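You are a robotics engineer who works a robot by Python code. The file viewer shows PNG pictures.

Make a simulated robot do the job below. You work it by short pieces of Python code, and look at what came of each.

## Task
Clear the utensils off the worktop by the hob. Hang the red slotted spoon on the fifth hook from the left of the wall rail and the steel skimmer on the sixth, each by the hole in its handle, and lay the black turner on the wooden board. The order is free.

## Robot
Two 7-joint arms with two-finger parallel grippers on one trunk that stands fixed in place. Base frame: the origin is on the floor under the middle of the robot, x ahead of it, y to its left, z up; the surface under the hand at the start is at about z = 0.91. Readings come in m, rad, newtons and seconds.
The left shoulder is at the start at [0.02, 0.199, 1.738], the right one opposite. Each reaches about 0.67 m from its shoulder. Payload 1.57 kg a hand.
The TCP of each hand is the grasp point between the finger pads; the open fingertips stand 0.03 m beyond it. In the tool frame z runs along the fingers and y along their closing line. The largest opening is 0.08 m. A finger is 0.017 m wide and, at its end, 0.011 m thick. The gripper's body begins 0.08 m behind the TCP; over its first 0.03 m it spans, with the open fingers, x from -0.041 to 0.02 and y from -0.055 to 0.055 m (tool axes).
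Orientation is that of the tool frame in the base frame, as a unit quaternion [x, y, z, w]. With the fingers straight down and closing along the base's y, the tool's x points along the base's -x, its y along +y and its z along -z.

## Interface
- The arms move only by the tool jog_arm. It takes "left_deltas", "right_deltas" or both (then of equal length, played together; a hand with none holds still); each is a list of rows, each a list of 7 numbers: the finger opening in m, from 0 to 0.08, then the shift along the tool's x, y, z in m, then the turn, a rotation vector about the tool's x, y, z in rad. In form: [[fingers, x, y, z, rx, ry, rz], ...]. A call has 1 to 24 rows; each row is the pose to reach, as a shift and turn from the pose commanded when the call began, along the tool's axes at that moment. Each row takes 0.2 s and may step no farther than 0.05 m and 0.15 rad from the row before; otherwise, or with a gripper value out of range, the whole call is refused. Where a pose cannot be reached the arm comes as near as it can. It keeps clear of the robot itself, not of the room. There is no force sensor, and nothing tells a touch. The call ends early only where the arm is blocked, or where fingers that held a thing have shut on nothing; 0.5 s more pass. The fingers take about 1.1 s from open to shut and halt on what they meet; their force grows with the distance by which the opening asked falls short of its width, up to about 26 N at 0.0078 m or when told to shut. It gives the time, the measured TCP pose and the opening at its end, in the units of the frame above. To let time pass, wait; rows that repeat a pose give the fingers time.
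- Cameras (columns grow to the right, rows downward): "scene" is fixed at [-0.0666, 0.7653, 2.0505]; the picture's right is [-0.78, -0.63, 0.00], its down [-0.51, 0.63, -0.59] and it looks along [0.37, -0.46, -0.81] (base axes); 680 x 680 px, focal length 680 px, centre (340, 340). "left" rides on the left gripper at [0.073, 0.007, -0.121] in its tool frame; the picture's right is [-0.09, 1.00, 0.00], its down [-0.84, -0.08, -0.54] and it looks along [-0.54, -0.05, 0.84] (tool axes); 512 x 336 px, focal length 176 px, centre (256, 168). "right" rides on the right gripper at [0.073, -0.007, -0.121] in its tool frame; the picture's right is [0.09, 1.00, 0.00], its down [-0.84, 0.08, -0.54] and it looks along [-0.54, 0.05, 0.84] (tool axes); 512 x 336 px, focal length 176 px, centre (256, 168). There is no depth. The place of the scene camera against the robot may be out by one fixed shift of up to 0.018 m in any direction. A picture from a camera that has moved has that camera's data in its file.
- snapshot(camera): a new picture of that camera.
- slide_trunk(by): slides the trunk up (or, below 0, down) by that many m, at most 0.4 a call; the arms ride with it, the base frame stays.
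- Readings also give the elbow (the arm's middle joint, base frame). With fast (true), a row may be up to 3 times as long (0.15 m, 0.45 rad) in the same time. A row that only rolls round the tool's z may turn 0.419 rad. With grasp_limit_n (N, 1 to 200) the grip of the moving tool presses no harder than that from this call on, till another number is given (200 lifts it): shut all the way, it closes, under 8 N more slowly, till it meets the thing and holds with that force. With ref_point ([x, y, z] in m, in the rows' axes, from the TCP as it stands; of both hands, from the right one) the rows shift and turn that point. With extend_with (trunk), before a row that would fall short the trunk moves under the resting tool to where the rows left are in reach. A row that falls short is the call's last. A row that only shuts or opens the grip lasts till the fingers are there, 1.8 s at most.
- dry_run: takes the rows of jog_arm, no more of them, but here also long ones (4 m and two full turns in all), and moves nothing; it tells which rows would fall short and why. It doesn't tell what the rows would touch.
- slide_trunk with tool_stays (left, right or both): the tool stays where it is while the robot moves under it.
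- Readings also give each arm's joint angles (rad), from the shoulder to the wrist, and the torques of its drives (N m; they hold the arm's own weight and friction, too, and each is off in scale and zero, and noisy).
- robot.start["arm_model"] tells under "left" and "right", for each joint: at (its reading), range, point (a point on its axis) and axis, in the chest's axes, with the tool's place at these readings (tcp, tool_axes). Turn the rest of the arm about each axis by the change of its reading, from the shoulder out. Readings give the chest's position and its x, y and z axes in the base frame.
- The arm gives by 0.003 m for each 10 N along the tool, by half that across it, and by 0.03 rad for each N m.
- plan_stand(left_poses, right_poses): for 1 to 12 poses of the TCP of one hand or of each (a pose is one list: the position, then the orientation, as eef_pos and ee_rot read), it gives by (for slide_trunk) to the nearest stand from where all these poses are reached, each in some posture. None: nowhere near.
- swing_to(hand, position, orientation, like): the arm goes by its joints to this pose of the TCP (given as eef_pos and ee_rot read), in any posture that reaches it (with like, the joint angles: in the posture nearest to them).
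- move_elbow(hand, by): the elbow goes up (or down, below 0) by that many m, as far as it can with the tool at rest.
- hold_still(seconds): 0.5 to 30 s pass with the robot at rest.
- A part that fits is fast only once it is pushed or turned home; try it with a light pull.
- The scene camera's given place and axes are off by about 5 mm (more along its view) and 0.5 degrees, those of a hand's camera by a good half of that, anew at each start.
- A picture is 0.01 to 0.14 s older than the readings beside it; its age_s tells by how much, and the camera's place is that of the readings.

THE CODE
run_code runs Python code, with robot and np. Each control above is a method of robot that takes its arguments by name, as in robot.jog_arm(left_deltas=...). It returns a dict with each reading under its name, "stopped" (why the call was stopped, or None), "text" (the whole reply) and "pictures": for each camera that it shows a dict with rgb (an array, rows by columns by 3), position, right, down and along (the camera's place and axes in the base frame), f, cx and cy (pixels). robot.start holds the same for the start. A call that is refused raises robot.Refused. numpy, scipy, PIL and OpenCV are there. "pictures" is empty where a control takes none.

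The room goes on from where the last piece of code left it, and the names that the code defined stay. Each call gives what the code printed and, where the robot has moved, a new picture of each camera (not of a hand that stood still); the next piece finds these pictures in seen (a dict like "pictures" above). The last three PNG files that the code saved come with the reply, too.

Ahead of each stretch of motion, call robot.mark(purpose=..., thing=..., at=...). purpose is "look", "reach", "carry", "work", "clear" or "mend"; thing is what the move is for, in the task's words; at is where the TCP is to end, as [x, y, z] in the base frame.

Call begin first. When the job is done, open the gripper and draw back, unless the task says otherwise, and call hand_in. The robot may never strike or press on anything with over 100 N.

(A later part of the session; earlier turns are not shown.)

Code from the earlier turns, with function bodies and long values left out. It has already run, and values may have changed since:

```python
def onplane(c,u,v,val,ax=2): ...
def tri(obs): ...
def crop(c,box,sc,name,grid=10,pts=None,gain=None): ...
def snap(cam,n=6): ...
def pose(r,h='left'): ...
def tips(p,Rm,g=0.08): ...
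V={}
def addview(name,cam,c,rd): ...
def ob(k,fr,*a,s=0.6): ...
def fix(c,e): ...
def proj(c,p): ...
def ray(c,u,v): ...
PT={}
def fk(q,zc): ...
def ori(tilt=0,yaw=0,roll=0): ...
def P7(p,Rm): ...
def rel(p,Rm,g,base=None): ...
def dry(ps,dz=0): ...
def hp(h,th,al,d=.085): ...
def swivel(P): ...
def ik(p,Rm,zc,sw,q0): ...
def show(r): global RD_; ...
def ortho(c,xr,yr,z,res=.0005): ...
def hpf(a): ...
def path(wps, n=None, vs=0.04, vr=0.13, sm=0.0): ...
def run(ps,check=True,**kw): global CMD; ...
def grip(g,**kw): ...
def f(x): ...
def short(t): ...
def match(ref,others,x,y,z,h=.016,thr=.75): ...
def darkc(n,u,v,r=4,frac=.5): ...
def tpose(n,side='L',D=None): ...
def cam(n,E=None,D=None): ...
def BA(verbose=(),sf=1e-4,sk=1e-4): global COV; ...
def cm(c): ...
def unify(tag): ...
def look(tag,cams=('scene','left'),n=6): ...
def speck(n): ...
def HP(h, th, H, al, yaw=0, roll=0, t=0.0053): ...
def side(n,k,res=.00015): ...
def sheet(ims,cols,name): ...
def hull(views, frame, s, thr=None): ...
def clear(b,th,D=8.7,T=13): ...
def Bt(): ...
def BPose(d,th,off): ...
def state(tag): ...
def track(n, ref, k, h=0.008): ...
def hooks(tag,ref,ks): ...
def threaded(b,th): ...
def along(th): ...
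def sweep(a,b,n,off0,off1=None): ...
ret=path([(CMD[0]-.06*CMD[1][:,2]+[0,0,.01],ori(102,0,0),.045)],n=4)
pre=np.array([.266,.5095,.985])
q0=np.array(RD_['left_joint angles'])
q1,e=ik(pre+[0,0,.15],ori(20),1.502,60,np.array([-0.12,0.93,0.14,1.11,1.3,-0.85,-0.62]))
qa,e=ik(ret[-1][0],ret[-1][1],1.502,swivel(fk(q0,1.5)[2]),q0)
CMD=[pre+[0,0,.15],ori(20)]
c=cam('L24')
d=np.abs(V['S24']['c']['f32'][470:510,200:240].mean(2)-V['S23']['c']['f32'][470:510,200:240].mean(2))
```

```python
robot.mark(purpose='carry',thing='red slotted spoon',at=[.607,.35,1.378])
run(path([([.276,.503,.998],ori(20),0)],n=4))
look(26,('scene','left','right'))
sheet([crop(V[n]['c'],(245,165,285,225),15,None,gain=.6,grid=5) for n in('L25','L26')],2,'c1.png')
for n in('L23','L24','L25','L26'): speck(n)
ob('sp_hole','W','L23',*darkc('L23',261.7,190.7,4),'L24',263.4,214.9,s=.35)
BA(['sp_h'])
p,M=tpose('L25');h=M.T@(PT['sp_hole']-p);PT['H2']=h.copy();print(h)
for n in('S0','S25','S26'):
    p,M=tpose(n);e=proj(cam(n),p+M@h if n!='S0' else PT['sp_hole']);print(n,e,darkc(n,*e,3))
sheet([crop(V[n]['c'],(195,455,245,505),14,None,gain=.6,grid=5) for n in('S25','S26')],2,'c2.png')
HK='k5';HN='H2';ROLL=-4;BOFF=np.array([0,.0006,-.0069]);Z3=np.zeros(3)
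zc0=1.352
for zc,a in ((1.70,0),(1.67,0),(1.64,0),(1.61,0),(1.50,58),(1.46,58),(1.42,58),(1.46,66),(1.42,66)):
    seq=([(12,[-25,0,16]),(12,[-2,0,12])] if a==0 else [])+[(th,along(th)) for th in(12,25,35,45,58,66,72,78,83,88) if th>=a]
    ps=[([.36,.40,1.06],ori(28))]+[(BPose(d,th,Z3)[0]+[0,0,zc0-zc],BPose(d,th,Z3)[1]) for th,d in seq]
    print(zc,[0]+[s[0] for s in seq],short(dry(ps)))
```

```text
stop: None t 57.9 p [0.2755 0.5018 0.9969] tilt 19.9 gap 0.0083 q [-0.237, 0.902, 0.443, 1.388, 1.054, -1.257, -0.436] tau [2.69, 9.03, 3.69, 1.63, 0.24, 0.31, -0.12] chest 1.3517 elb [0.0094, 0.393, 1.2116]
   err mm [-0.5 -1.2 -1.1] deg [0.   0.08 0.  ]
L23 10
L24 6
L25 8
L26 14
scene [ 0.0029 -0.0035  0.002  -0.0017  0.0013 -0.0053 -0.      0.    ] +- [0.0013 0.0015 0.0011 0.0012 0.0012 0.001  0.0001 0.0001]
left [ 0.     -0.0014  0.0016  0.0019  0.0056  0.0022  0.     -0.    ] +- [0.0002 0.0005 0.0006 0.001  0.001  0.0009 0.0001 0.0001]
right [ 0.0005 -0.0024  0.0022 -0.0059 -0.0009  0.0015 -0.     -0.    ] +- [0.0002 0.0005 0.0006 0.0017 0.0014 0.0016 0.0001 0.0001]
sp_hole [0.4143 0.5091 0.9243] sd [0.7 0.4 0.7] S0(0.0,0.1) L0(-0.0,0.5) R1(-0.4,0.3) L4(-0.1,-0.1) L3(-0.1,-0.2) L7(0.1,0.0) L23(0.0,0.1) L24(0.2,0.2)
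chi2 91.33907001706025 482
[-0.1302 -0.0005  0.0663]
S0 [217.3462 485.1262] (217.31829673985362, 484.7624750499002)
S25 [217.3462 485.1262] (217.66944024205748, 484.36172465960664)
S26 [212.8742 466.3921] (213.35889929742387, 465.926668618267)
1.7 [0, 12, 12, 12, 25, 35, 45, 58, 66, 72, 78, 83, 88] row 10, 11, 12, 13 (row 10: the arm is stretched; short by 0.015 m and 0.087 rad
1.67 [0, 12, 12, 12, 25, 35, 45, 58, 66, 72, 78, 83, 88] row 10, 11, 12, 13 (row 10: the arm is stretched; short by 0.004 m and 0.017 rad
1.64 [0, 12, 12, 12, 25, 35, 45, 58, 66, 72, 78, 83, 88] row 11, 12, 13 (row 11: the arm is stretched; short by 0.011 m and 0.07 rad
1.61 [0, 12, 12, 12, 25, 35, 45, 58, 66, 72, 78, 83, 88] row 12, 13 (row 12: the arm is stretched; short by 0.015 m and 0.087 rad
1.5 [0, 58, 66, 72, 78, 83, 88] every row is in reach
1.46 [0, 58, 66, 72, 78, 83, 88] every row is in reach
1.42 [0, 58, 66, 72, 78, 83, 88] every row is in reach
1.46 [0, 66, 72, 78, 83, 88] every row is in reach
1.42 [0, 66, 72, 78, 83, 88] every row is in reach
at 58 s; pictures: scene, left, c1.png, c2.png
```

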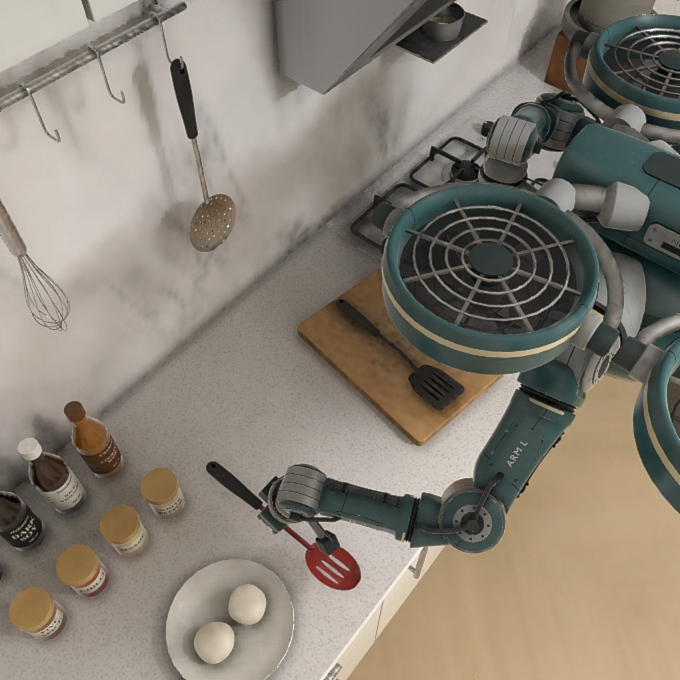

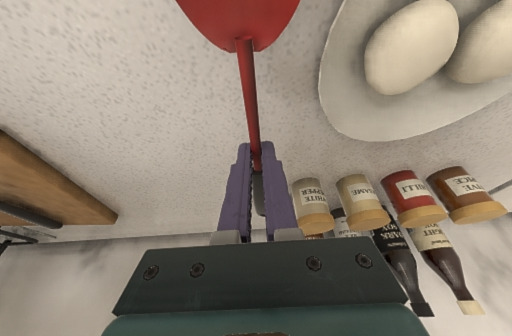

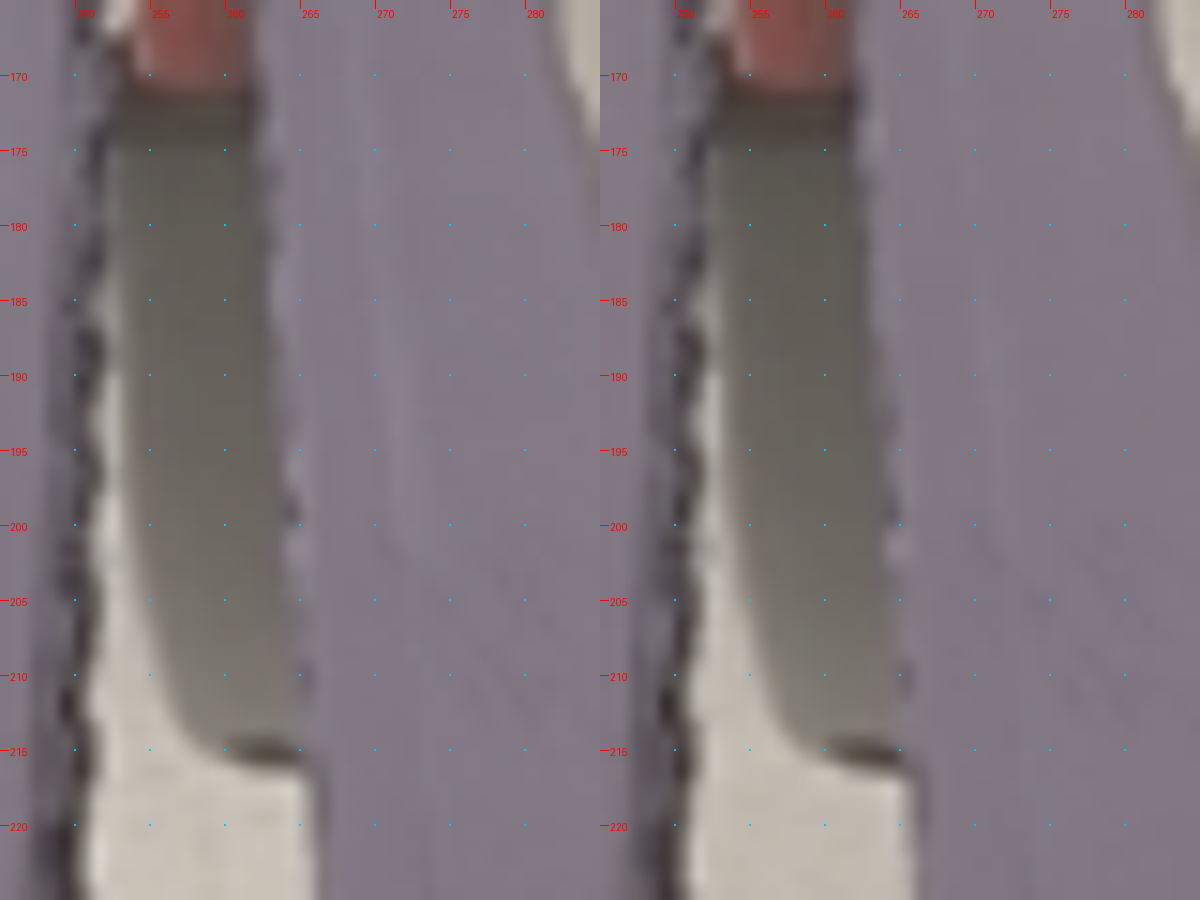

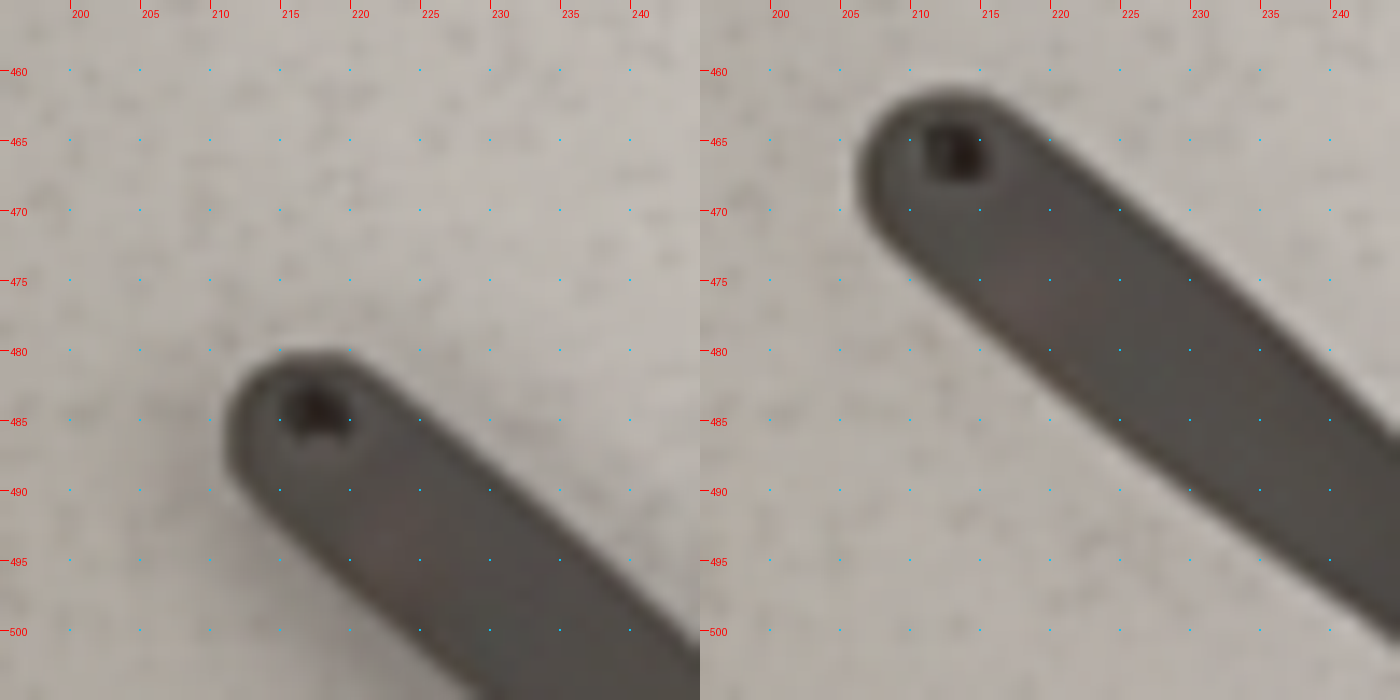

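```python
ob('H2','L','S25',217.7,484.6,'S26',213.35,465.95,s=.3);ob('H2','L','L25',262.9,215.2,'L26',262.9,215.2,s=.35)
BA(['H2','k5'])
def held(views):
    for s in(-.003,-.01,-.03,-.06,-.09):
        o=hull(views,lambda n:(tpose(n)[0]+tpose(n)[1]@PT[HN],tpose(n)[1]@ori(20).T),s);print(s,[(a,list(map(float,b)),float(c),float(d)) for a,b,c,d in o],'centre',np.linalg.lstsq([a[1] for a in o],[a[3] for a in o],rcond=None)[0]-[0,6])
held(['S26','R26'])
crop(V['L26']['c'],(160,0,320,100),8,'c1.png')
for ROLL in (-4,-8):
  for zc in (1.60,1.58,1.56,1.54,1.52):
    seq=[(13,[-25,0,16]),(13,[-2,0,12])]+[(th,along(th)) for th in(13,25,35,45,58,66,72,78,81,84,87)]
    ps=[([.36,.40,1.06],ori(28))]+[(BPose(d,th,Z3)[0]+[0,0,zc0-zc],BPose(d,th,Z3)[1]) for th,d in seq]
    print(ROLL,zc,[0]+[s[0] for s in seq],short(dry(ps)))
```

```text
scene [ 0.0029 -0.0036  0.002  -0.0017  0.0013 -0.0053 -0.      0.    ] +- [0.0013 0.0015 0.0011 0.0012 0.0012 0.001  0.0001 0.0001]
left [ 0.     -0.0014  0.0016  0.0019  0.0056  0.0022  0.     -0.    ] +- [0.0002 0.0004 0.0006 0.001  0.001  0.0009 0.0001 0.0001]
right [ 0.0005 -0.0024  0.0022 -0.0059 -0.0009  0.0015 -0.     -0.    ] +- [0.0002 0.0005 0.0006 0.0017 0.0014 0.0016 0.0001 0.0001]
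H2 [-0.1304 -0.0018  0.0669] sd [0.6 0.4 0.9] S25(0.1,0.0) S26(-0.0,-0.1) L25(0.0,-0.0) L26(0.0,-0.0)
k5 [0.6218 0.3498 1.5413] sd [0.9 0.6 0.8] S0(0.1,0.1)
chi2 91.49606216300111 487
-0.003 [('S26', [0.97, -0.24], 22.7, 1.5), ('R26', [0.6, 0.8], 21.7, 0.2)] centre [ 1.3565 -6.7674]
-0.01 [('S26', [0.97, -0.24], 23.3, 1.3), ('R26', [0.6, 0.8], 19.6, 2.1)] centre [ 1.6783 -4.6337]
-0.03 [('S26', [0.97, -0.24], 23.7, 1.5), ('R26', [0.6, 0.8], 20.1, 2.7)] centre [ 2.0087 -4.1315]
-0.06 [('S26', [0.97, -0.24], 21.3, 1.3), ('R26', [0.6, 0.8], 18.2, 3.2)] centre [ 1.9652 -3.4739]
-0.09 [('S26', [0.97, -0.24], 17.9, 1.3), ('R26', [0.6, 0.8], 15.2, 3.7)] centre [ 2.0957 -2.9467]
-4 1.6 [0, 13, 13, 13, 25, 35, 45, 58, 66, 72, 78, 81, 84, 87] row 12, 13, 14 (row 12: the arm is stretched; short by 0.006 m and 0.035 rad
-4 1.58 [0, 13, 13, 13, 25, 35, 45, 58, 66, 72, 78, 81, 84, 87] row 13, 14 (row 13: the arm is stretched; short by 0.009 m and 0.052 rad
-4 1.56 [0, 13, 13, 13, 25, 35, 45, 58, 66, 72, 78, 81, 84, 87] row 13, 14 (row 13: the arm is stretched; short by 0.003 m and 0.017 rad
-4 1.54 [0, 13, 13, 13, 25, 35, 45, 58, 66, 72, 78, 81, 84, 87] row 2, 3, 14 (row 2: the arm would meet the robot's body; short by 0.033 m and 0.017 rad
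-4 1.52 [0, 13, 13, 13, 25, 35, 45, 58, 66, 72, 78, 81, 84, 87] row 2, 3, 4 (row 2: the arm would meet the robot's body; short by 0.048 m and 0.017 rad
-8 1.6 [0, 13, 13, 13, 25, 35, 45, 58, 66, 72, 78, 81, 84, 87] row 11, 12, 13, 14 (row 11: the arm is stretched; short by 0.003 m and 0.017 rad
-8 1.58 [0, 13, 13, 13, 25, 35, 45, 58, 66, 72, 78, 81, 84, 87] row 12, 13, 14 (row 12: the arm is stretched; short by 0.005 m and 0.035 rad
-8 1.56 [0, 13, 13, 13, 25, 35, 45, 58, 66, 72, 78, 81, 84, 87] row 13, 14 (row 13: the arm is stretched; short by 0.007 m and 0.035 rad
-8 1.54 [0, 13, 13, 13, 25, 35, 45, 58, 66, 72, 78, 81, 84, 87] row 2, 3, 14 (row 2: the arm would meet the robot's body; short by 0.011 m and 0.0 rad
-8 1.52 [0, 13, 13, 13, 25, 35, 45, 58, 66, 72, 78, 81, 84, 87] row 2, 3, 4, 14 (row 2: the arm would meet the robot's body; short by 0.036 m and 0.017 rad
at 58 s; pictures: scene, c1.png
```

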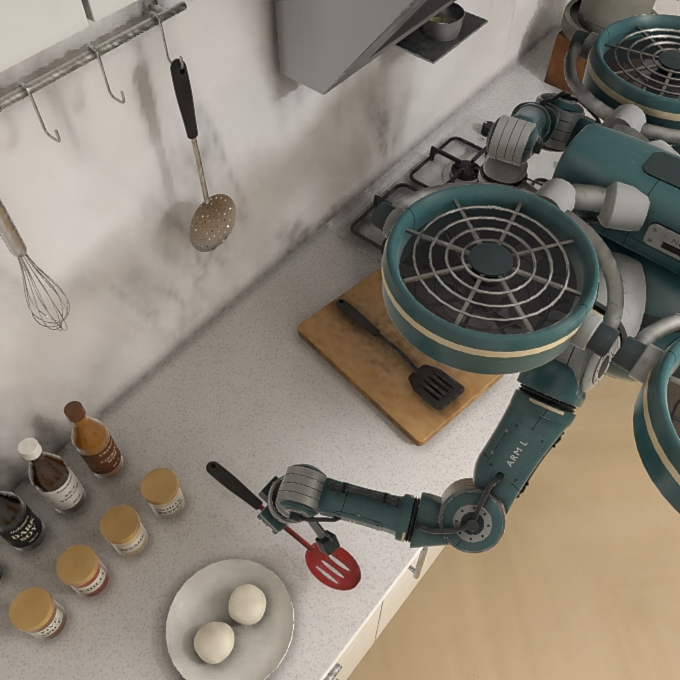

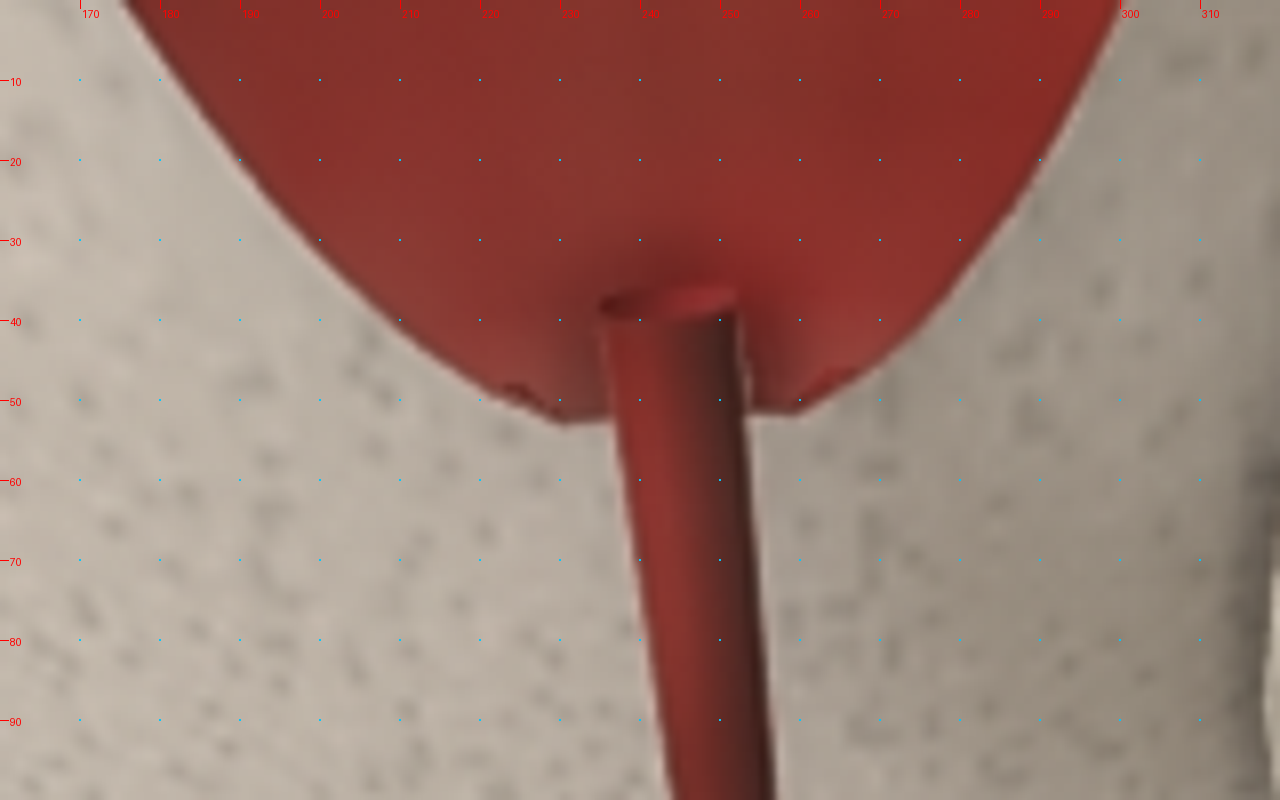

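```python
AL=21.3;ROLL=-9;BOFF=np.array([0,.0012,-.0069]);UP=.27
OFF=np.array([.0005,-.0012,-.0002])
p,M,_=BPose([-30,0,15],11,OFF);print('wrist',p-.21*M[:,2])
ps=path([(p-[0,0,UP],M,0)],vs=.035)
for zc,a,b in((zc0+UP,11,66),(1.47,66,89),(1.45,66,89)):
    seq=([(11,[-2,0,12])] if a==11 else [])+[(th,along(th)) for th in np.linspace(a,b,7)]
    print(zc,short(dry([q[:2] for q in ps[::-3][::-1]]+[(BPose(d,th,OFF)[0]+[0,0,zc0-zc],BPose(d,th,OFF)[1]) for th,d in seq])))
run(ps)
r=robot.slide_trunk(by=UP);show(r);CMD[0]=CMD[0]+[0,0,UP]
look(27,('scene','left','right'),n=10)
hooks(27,'L16',['k2','k3','k4'])
p,M=tpose('S27');e=proj(cam('S27'),p+M@PT['H2']);a=darkc('S27',*e,5);print(e,a)
ob('H2','L','S27',*a,s=.25);ob('H2','L','L27',262.9,215.2,s=.35)
BA(['H2','k5']);OFF=state(27);held(['S26','S27','R27'])
sheet([crop(V[n]['c'],(245,165,285,225),15,None,gain=.6,grid=5) for n in('L26','L27')],2,'c1.png');crop(V['S27']['c'],(90,50,210,150),11,'c2.png',gain=.7,grid=5,pts=[e,proj(cam('S27'),PT['k5'])])
crop(V['L27']['c'],(180,160,512,280),5,'c3.png',gain=.8,pts=[proj(cam('L27'),PT['k%d'%i]) for i in range(1,7)])
```

```text
wrist [0.3323 0.3856 1.7249]
1.622 every row is in reach
1.47 row 11 (row 11: the arm is stretched; short by 0.004 m and 0.017 rad
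1.45 every row is in reach
stop: None t 61.0 p [0.4442 0.3548 1.2809] tilt 32.7 gap 0.0083 q [1.091, 0.888, -0.255, 1.459, 1.079, -1.808, 0.168] tau [8.07, 3.64, 3.29, 1.24, 0.14, 0.59, -0.11] chest 1.3517 elb [0.1713, 0.3806, 1.3051]
   err mm [ 0.1 -0.2  1.1] deg [ 0.12 -0.2   0.05]
stop: None t 64.5 p [0.4452 0.3538 1.5486] tilt 32.7 gap 0.0083 q [1.089, 0.881, -0.248, 1.457, 1.072, -1.813, 0.164] tau [8.33, 2.58, 2.89, 1.3, 0.06, 0.55, -0.07] chest 1.6217 elb [0.1702, 0.3794, 1.574]
k2 [465.4812 220.545 ] 0.94 [-0.9377 -0.5987]
k3 [391.9622 215.8083] 0.78 [-0.6134  0.3679]
k4 [324.8145 211.1549] 0.58 [-0.89    0.8439]
[133.1105  85.8959] (132.11721214511041, 86.4794952681388)
scene [ 0.0031 -0.0039  0.002  -0.002   0.0012 -0.0049 -0.      0.    ] +- [0.0013 0.0015 0.0011 0.0012 0.0012 0.001  0.0001 0.0001]
left [ 0.     -0.0014  0.0016  0.0018  0.0056  0.0025  0.     -0.    ] +- [0.0002 0.0004 0.0006 0.001  0.001  0.0009 0.0001 0.0001]
right [ 0.0005 -0.0023  0.0022 -0.0059 -0.0009  0.0016 -0.     -0.    ] +- [0.0002 0.0005 0.0006 0.0017 0.0014 0.0016 0.0001 0.0001]
H2 [-0.1305 -0.0017  0.067 ] sd [0.6 0.3 0.8] S25(0.0,0.0) S26(-0.1,-0.1) L25(0.1,-0.0) L26(0.1,-0.0) S27(0.1,-0.1) L27(0.1,-0.0)
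k5 [0.6216 0.3496 1.5414] sd [0.8 0.5 0.8] S0(0.1,0.1)
chi2 98.00210266888494 495
bore rel. tip mm [-28.01   1.62  13.96] off [ 2.14  0.16 -1.05]
-0.003 [('S26', [0.97, -0.24], 22.7, 1.4), ('S27', [0.91, -0.41], 22.0, 1.4), ('R27', [0.26, 0.96], 0.0, 0.0)] centre [ 1.3612 -6.3704]
-0.01 [('S26', [0.97, -0.24], 23.2, 1.3), ('S27', [0.91, -0.41], 22.5, 1.4), ('R27', [0.26, 0.96], 0.0, 0.0)] centre [ 1.3093 -6.3656]
-0.03 [('S26', [0.97, -0.24], 23.7, 1.4), ('S27', [0.91, -0.41], 23.0, 1.1), ('R27', [0.26, 0.96], 0.0, 0.0)] centre [ 1.2252 -6.3055]
-0.06 [('S26', [0.97, -0.24], 21.3, 1.2), ('S27', [0.91, -0.41], 20.8, 0.9), ('R27', [0.26, 0.96], 15.2, -7.6)] centre [ -1.427  -13.3751]
-0.09 [('S26', [0.97, -0.24], 17.8, 1.2), ('S27', [0.91, -0.41], 16.1, 1.4), ('R27', [0.26, 0.96], 5.5, -2.8)] centre [ 0.352  -8.9849]
at 64 s; pictures: scene, right, left, c1.png, c2.png, c3.png
```

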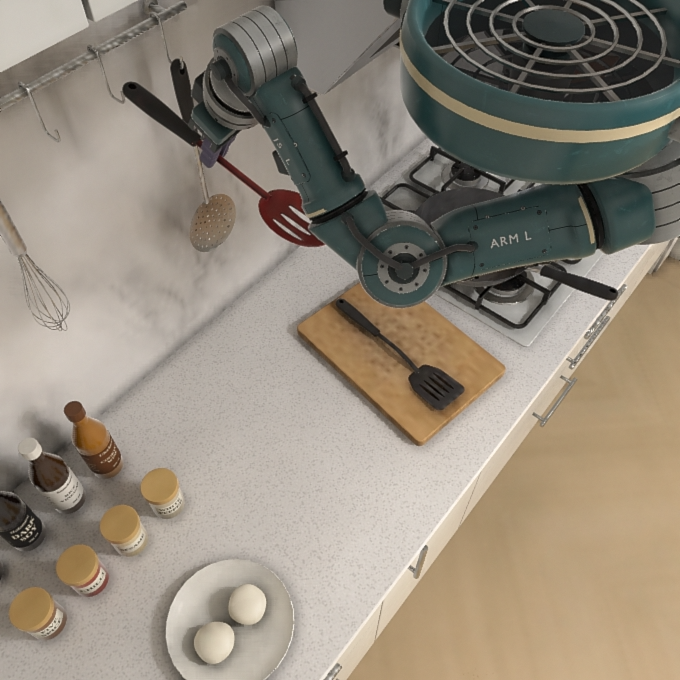

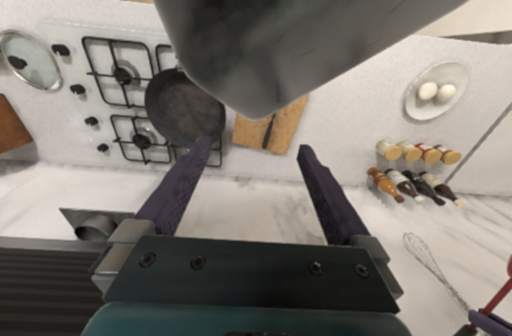

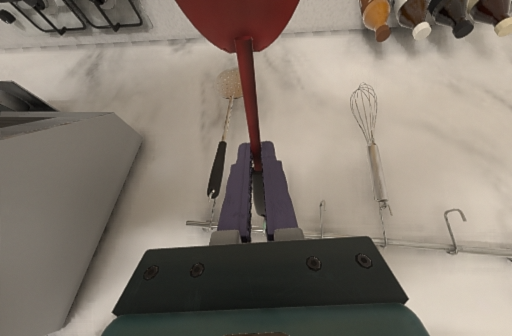

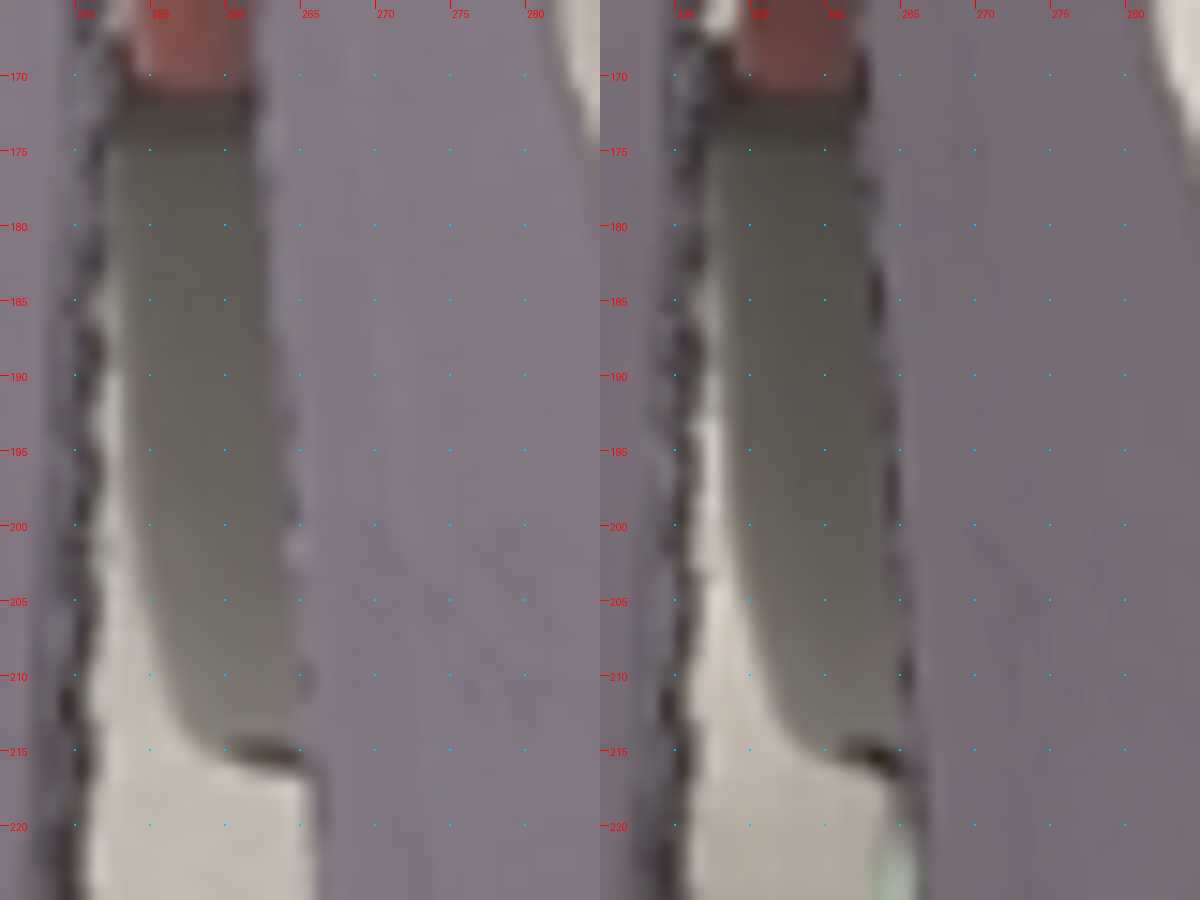

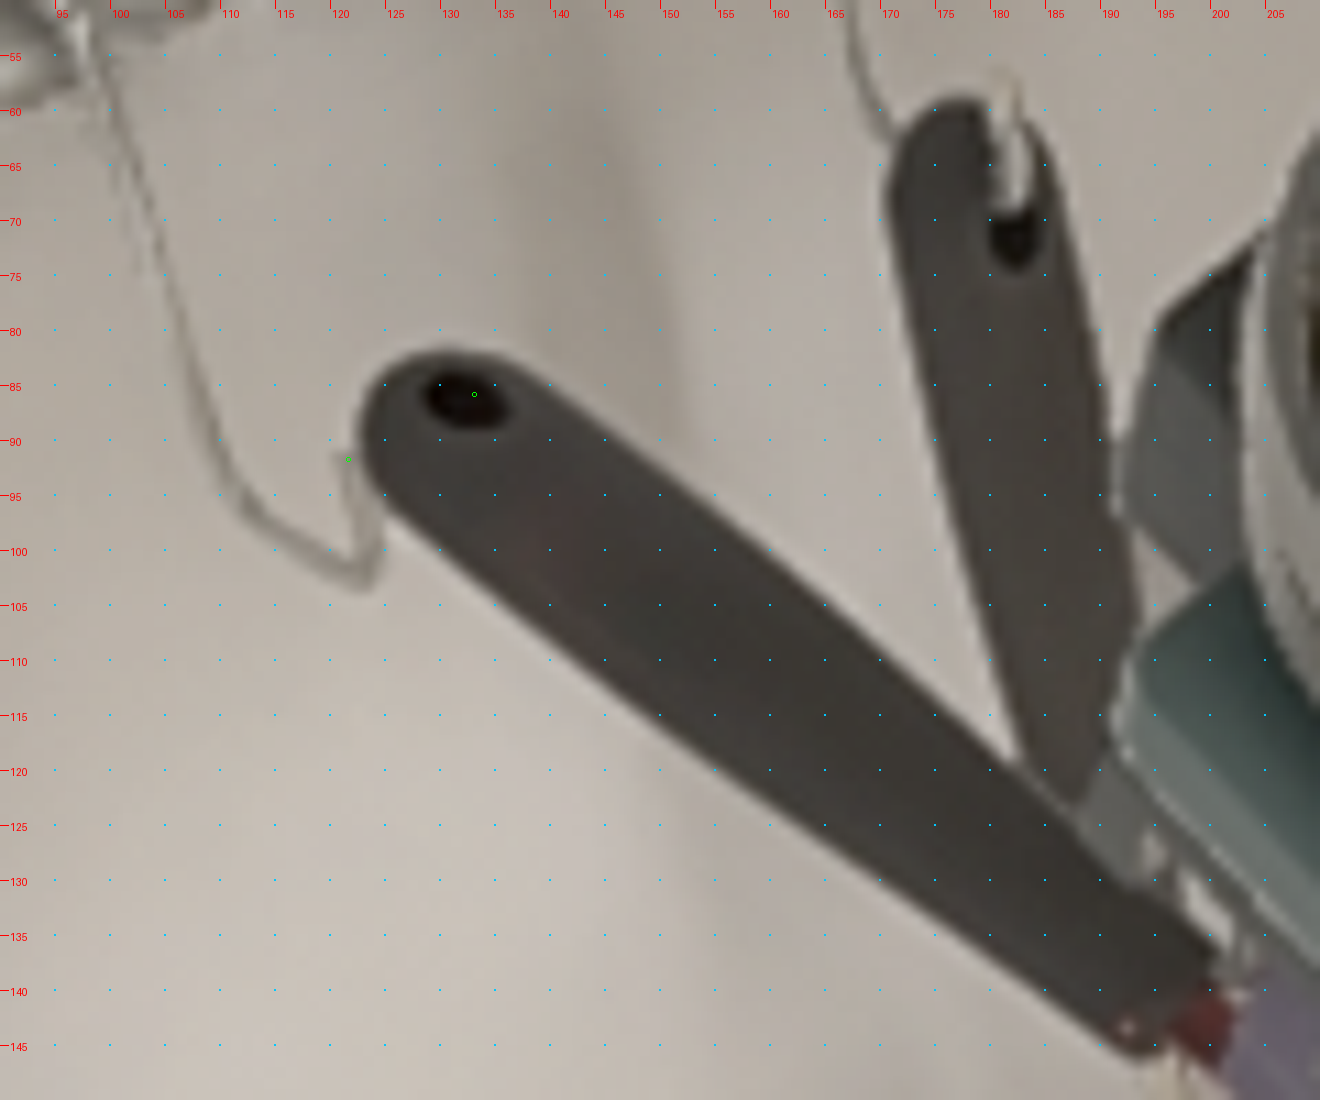

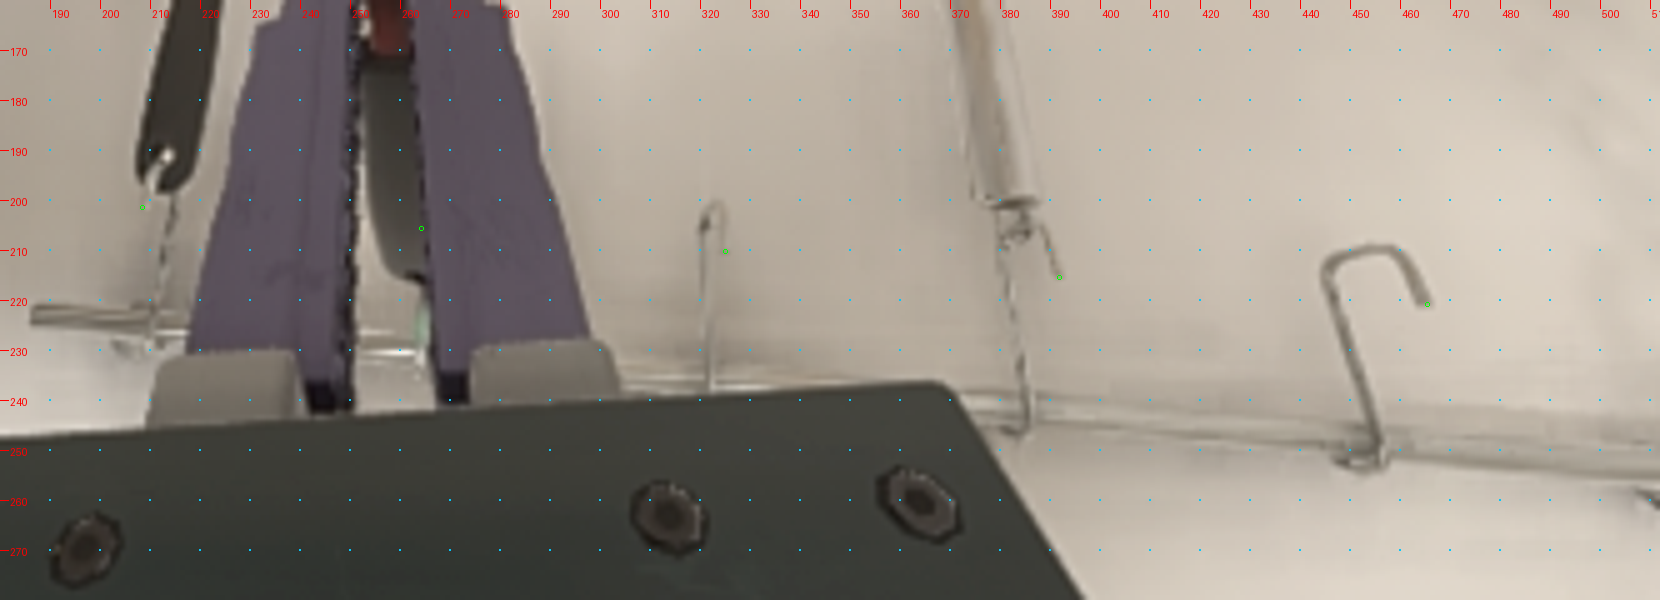

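```python
ob('k6','W','L27',209,201.3,s=.5);ob('k4','W','L27',324.9,210.5,s=.5)
BA(['H2','k5']);OFF=state(27)
OFF=OFF+np.array([-.0005,-.0004,.0003])
run(path([BPose([-9,0,14],11,OFF),BPose([-1.7,0,11.5],11,OFF)],n=4,sm=.1))
look(28,n=10)
hooks(28,'L27',['k2','k3','k4','k6'])
p,M=tpose('S28');e=proj(cam('S28'),p+M@PT['H2']);a=darkc('S28',*e,5);print(e,a)
ob('H2','L','S28',*a,s=.25);ob('H2','L','L28',262.9,215.2,s=.35)
BA(['H2','k5']);OFF=state(28)
sheet([crop(V[n]['c'],(245,180,285,240),15,None,gain=.6,grid=5) for n in('L27','L28')],2,'c1.png');crop(V['S28']['c'],(90,55,160,120),16,'c2.png',gain=.7,grid=5,pts=[proj(cam('S28'),PT['k5']+[-.165*z,0,z]) for z in(0,.018)])
```

```text
scene [ 0.0031 -0.004   0.002  -0.002   0.0012 -0.0049 -0.      0.    ] +- [0.0013 0.0015 0.0011 0.0012 0.0012 0.001  0.0001 0.0001]
left [ 0.     -0.0014  0.0016  0.0018  0.0055  0.0025  0.      0.    ] +- [0.0002 0.0004 0.0006 0.001  0.001  0.0009 0.0001 0.0001]
right [ 0.0005 -0.0023  0.0021 -0.0059 -0.001   0.0016 -0.     -0.    ] +- [0.0002 0.0005 0.0006 0.0017 0.0014 0.0016 0.0001 0.0001]
H2 [-0.1305 -0.0017  0.067 ] sd [0.6 0.3 0.8] S25(-0.0,0.0) S26(-0.1,-0.1) L25(0.1,-0.1) L26(0.1,-0.1) S27(0.1,-0.1) L27(0.1,-0.1)
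k5 [0.6216 0.3496 1.5414] sd [0.8 0.5 0.7] S0(0.1,0.1)
chi2 98.87533979745976 499
bore rel. tip mm [-28.03   1.55  13.99] off [ 2.08  0.14 -1.01]
stop: None t 65.5 p [0.4709 0.3537 1.5463] tilt 32.6 gap 0.0083 q [1.185, 0.808, -0.318, 1.292, 1.004, -1.763, 0.094] tau [8.19, 2.58, 2.86, 2.15, 0.08, 0.71, -0.04] chest 1.6217 elb [0.1888, 0.366, 1.5781]
   err mm [-0.  -0.1 -0.7] deg [-0.07 -0.11 -0.13]
k2 [486.0031 220.5589] 0.95 [-0.147   0.2693]
k3 [403.8339 214.1216] 0.79 [-0.2435 -0.0894]
k4 [331.1312 206.8294] 0.52 [ 0.6359 -1.843 ]
k6 [203.8024 199.2448] 0.94 [-0.3442  0.0838]
[120.175   79.7703] (119.96803922575346, 80.06497407198233)
scene [ 0.0032 -0.0041  0.002  -0.0021  0.0012 -0.0048 -0.      0.    ] +- [0.0013 0.0015 0.001  0.0012 0.0012 0.001  0.0001 0.0001]
left [ 0.     -0.0014  0.0016  0.0018  0.0055  0.0025  0.      0.    ] +- [0.0002 0.0004 0.0006 0.001  0.001  0.0008 0.0001 0.0001]
right [ 0.0005 -0.0023  0.0021 -0.0059 -0.001   0.0016 -0.     -0.    ] +- [0.0002 0.0005 0.0006 0.0017 0.0014 0.0016 0.0001 0.0001]
H2 [-0.1305 -0.0017  0.067 ] sd [0.5 0.3 0.8] S25(0.0,0.0) S26(-0.1,-0.0) L25(0.1,-0.1) L26(0.1,-0.1) S27(0.1,-0.1) L27(0.1,-0.1) S28(-0.0,-0.0) L28(0.1,-0.1)
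k5 [0.6216 0.3495 1.5415] sd [0.8 0.5 0.7] S0(0.1,0.1)
chi2 99.96177228523666 509
bore rel. tip mm [-2.89  0.38 11.54] off [ 0.41  0.03 -0.65]
at 66 s; pictures: scene, left, c1.png, c2.png
```

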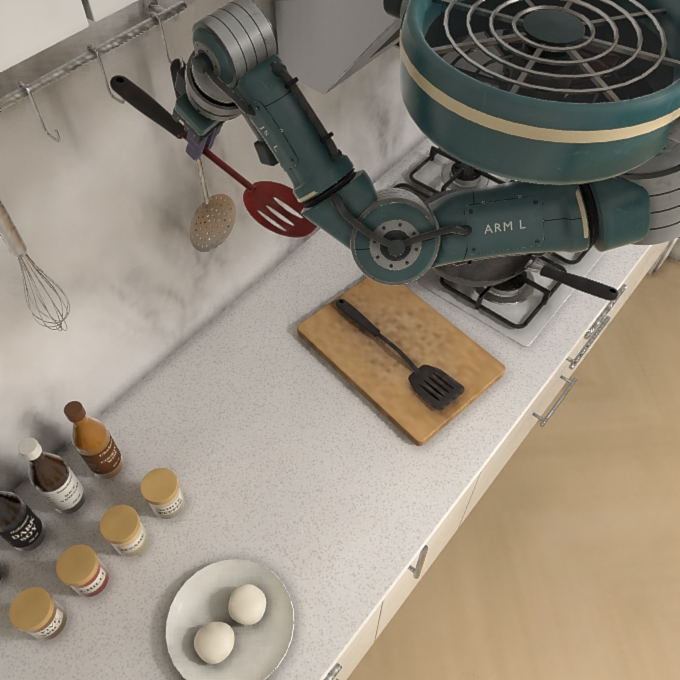

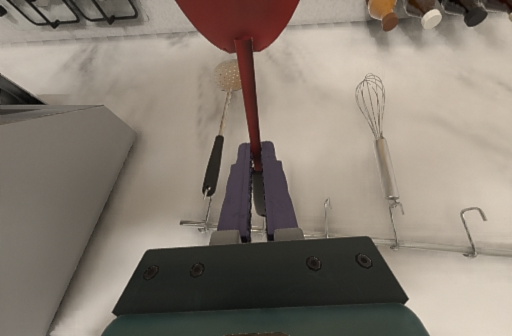

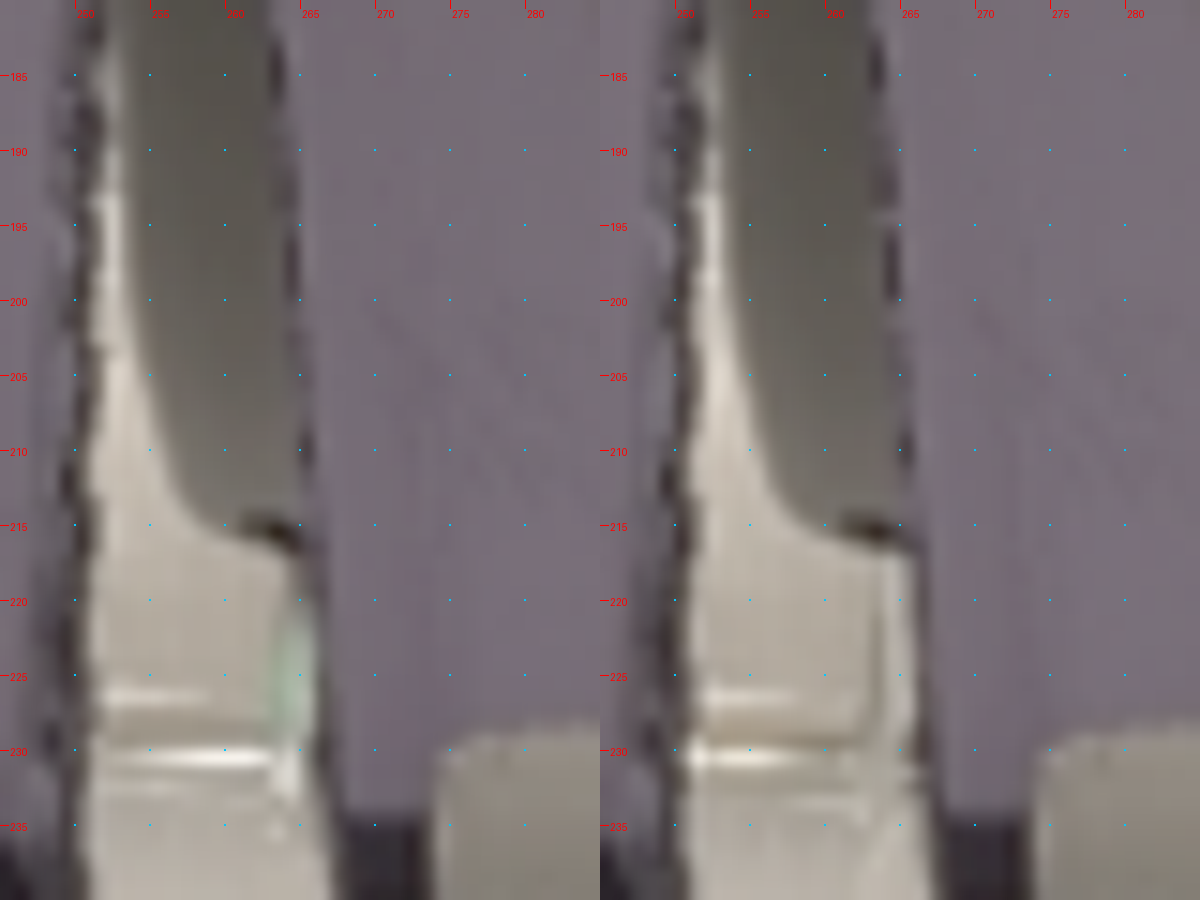

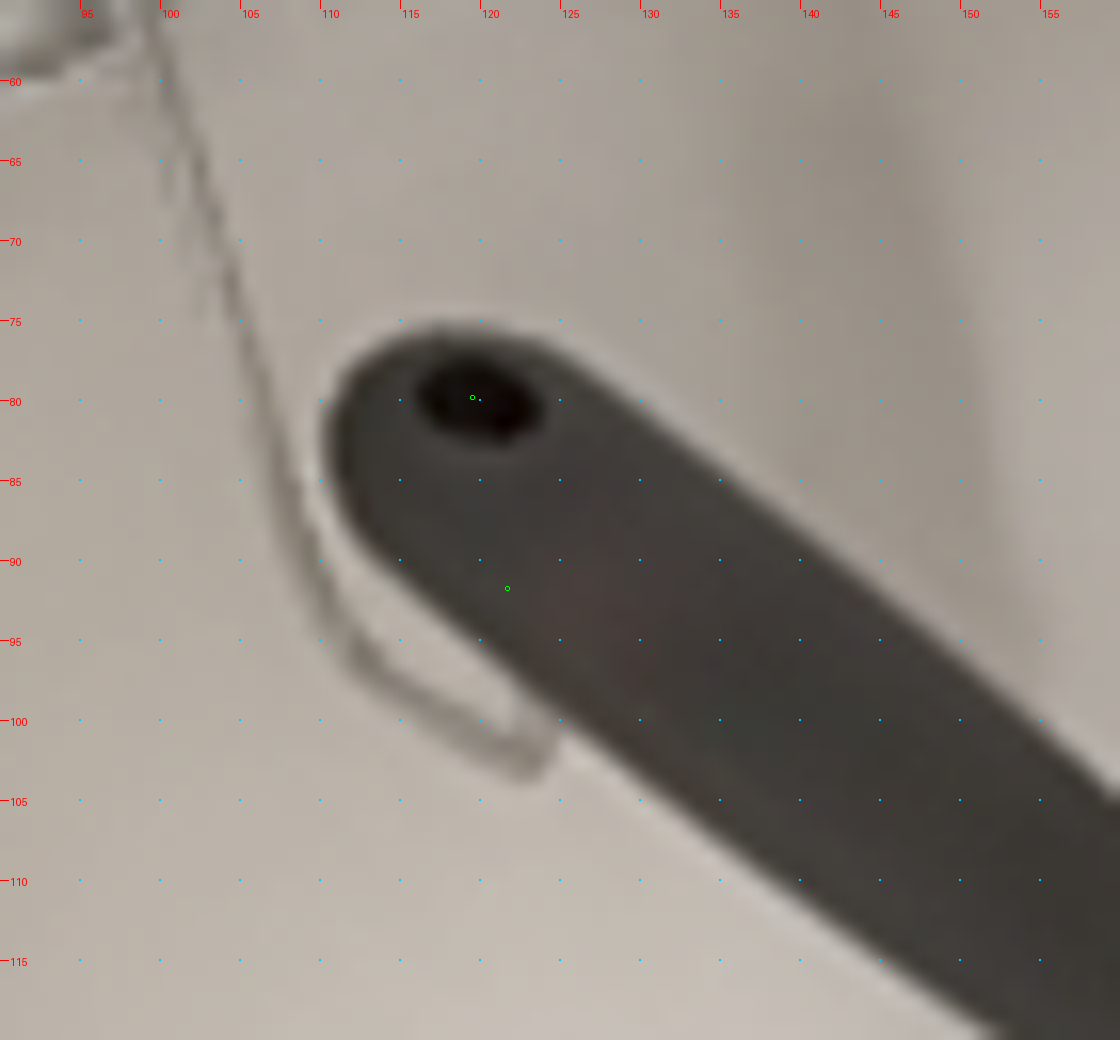

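```python
OFF=OFF+np.array([0,.0004,.0002])
run([BPose([-1.4,0,9],11,OFF),BPose([-1.0,0,6],11,OFF),BPose([-.55,0,2.5],11,OFF),BPose([0,0,-1.5],11,OFF),BPose(along(11),11,OFF)])
look(29,n=10)
hooks(29,'L27',['k2','k3','k6'])
BA(['k5']);state(29)
p,M=tpose('S29');e=proj(cam('S29'),p+M@PT['H2'])
sheet([crop(V[n]['c'],(245,165,285,235),15,None,gain=.6,grid=5) for n in('L28','L29')],2,'c1.png');crop(V['S29']['c'],(90,55,160,120),16,'c2.png',gain=.7,grid=5,pts=[e])
```

```text
stop: None t 66.9 p [0.4759 0.3529 1.5296] tilt 32.7 gap 0.0083 q [1.131, 0.808, -0.311, 1.3, 1.0, -1.717, 0.089] tau [8.05, 3.4, 3.12, 2.2, 0.2, 0.64, -0.04] chest 1.6217 elb [0.1843, 0.3659, 1.5736]
   err mm [ 1.3 -0.2 -0.2] deg [ 0.12 -0.2   0.05]
k2 [495.0748 232.5697] 0.95 [-0.0234  0.381 ]
k3 [408.9786 224.7999] 0.66 [-0.0302 -0.536 ]
k6 [200.5644 208.3379] 0.73 [-0.0291 -0.2855]
scene [ 0.0033 -0.0041  0.002  -0.002   0.0011 -0.0049 -0.      0.    ] +- [0.0013 0.0015 0.001  0.0012 0.0012 0.001  0.0001 0.0001]
left [ 0.     -0.0014  0.0016  0.0018  0.0056  0.0023  0.      0.    ] +- [0.0002 0.0004 0.0006 0.001  0.001  0.0008 0.0001 0.0001]
right [ 0.0005 -0.0023  0.0021 -0.0059 -0.001   0.0016 -0.     -0.    ] +- [0.0002 0.0005 0.0006 0.0017 0.0014 0.0016 0.0001 0.0001]
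k5 [0.6216 0.3495 1.5415] sd [0.8 0.5 0.7] S0(0.1,0.1)
chi2 100.75287433921318 513
bore rel. tip mm [ 1.81  0.28 -4.61] off [1.48 0.72 0.4 ]
at 67 s; pictures: scene, left, c1.png, c2.png
```

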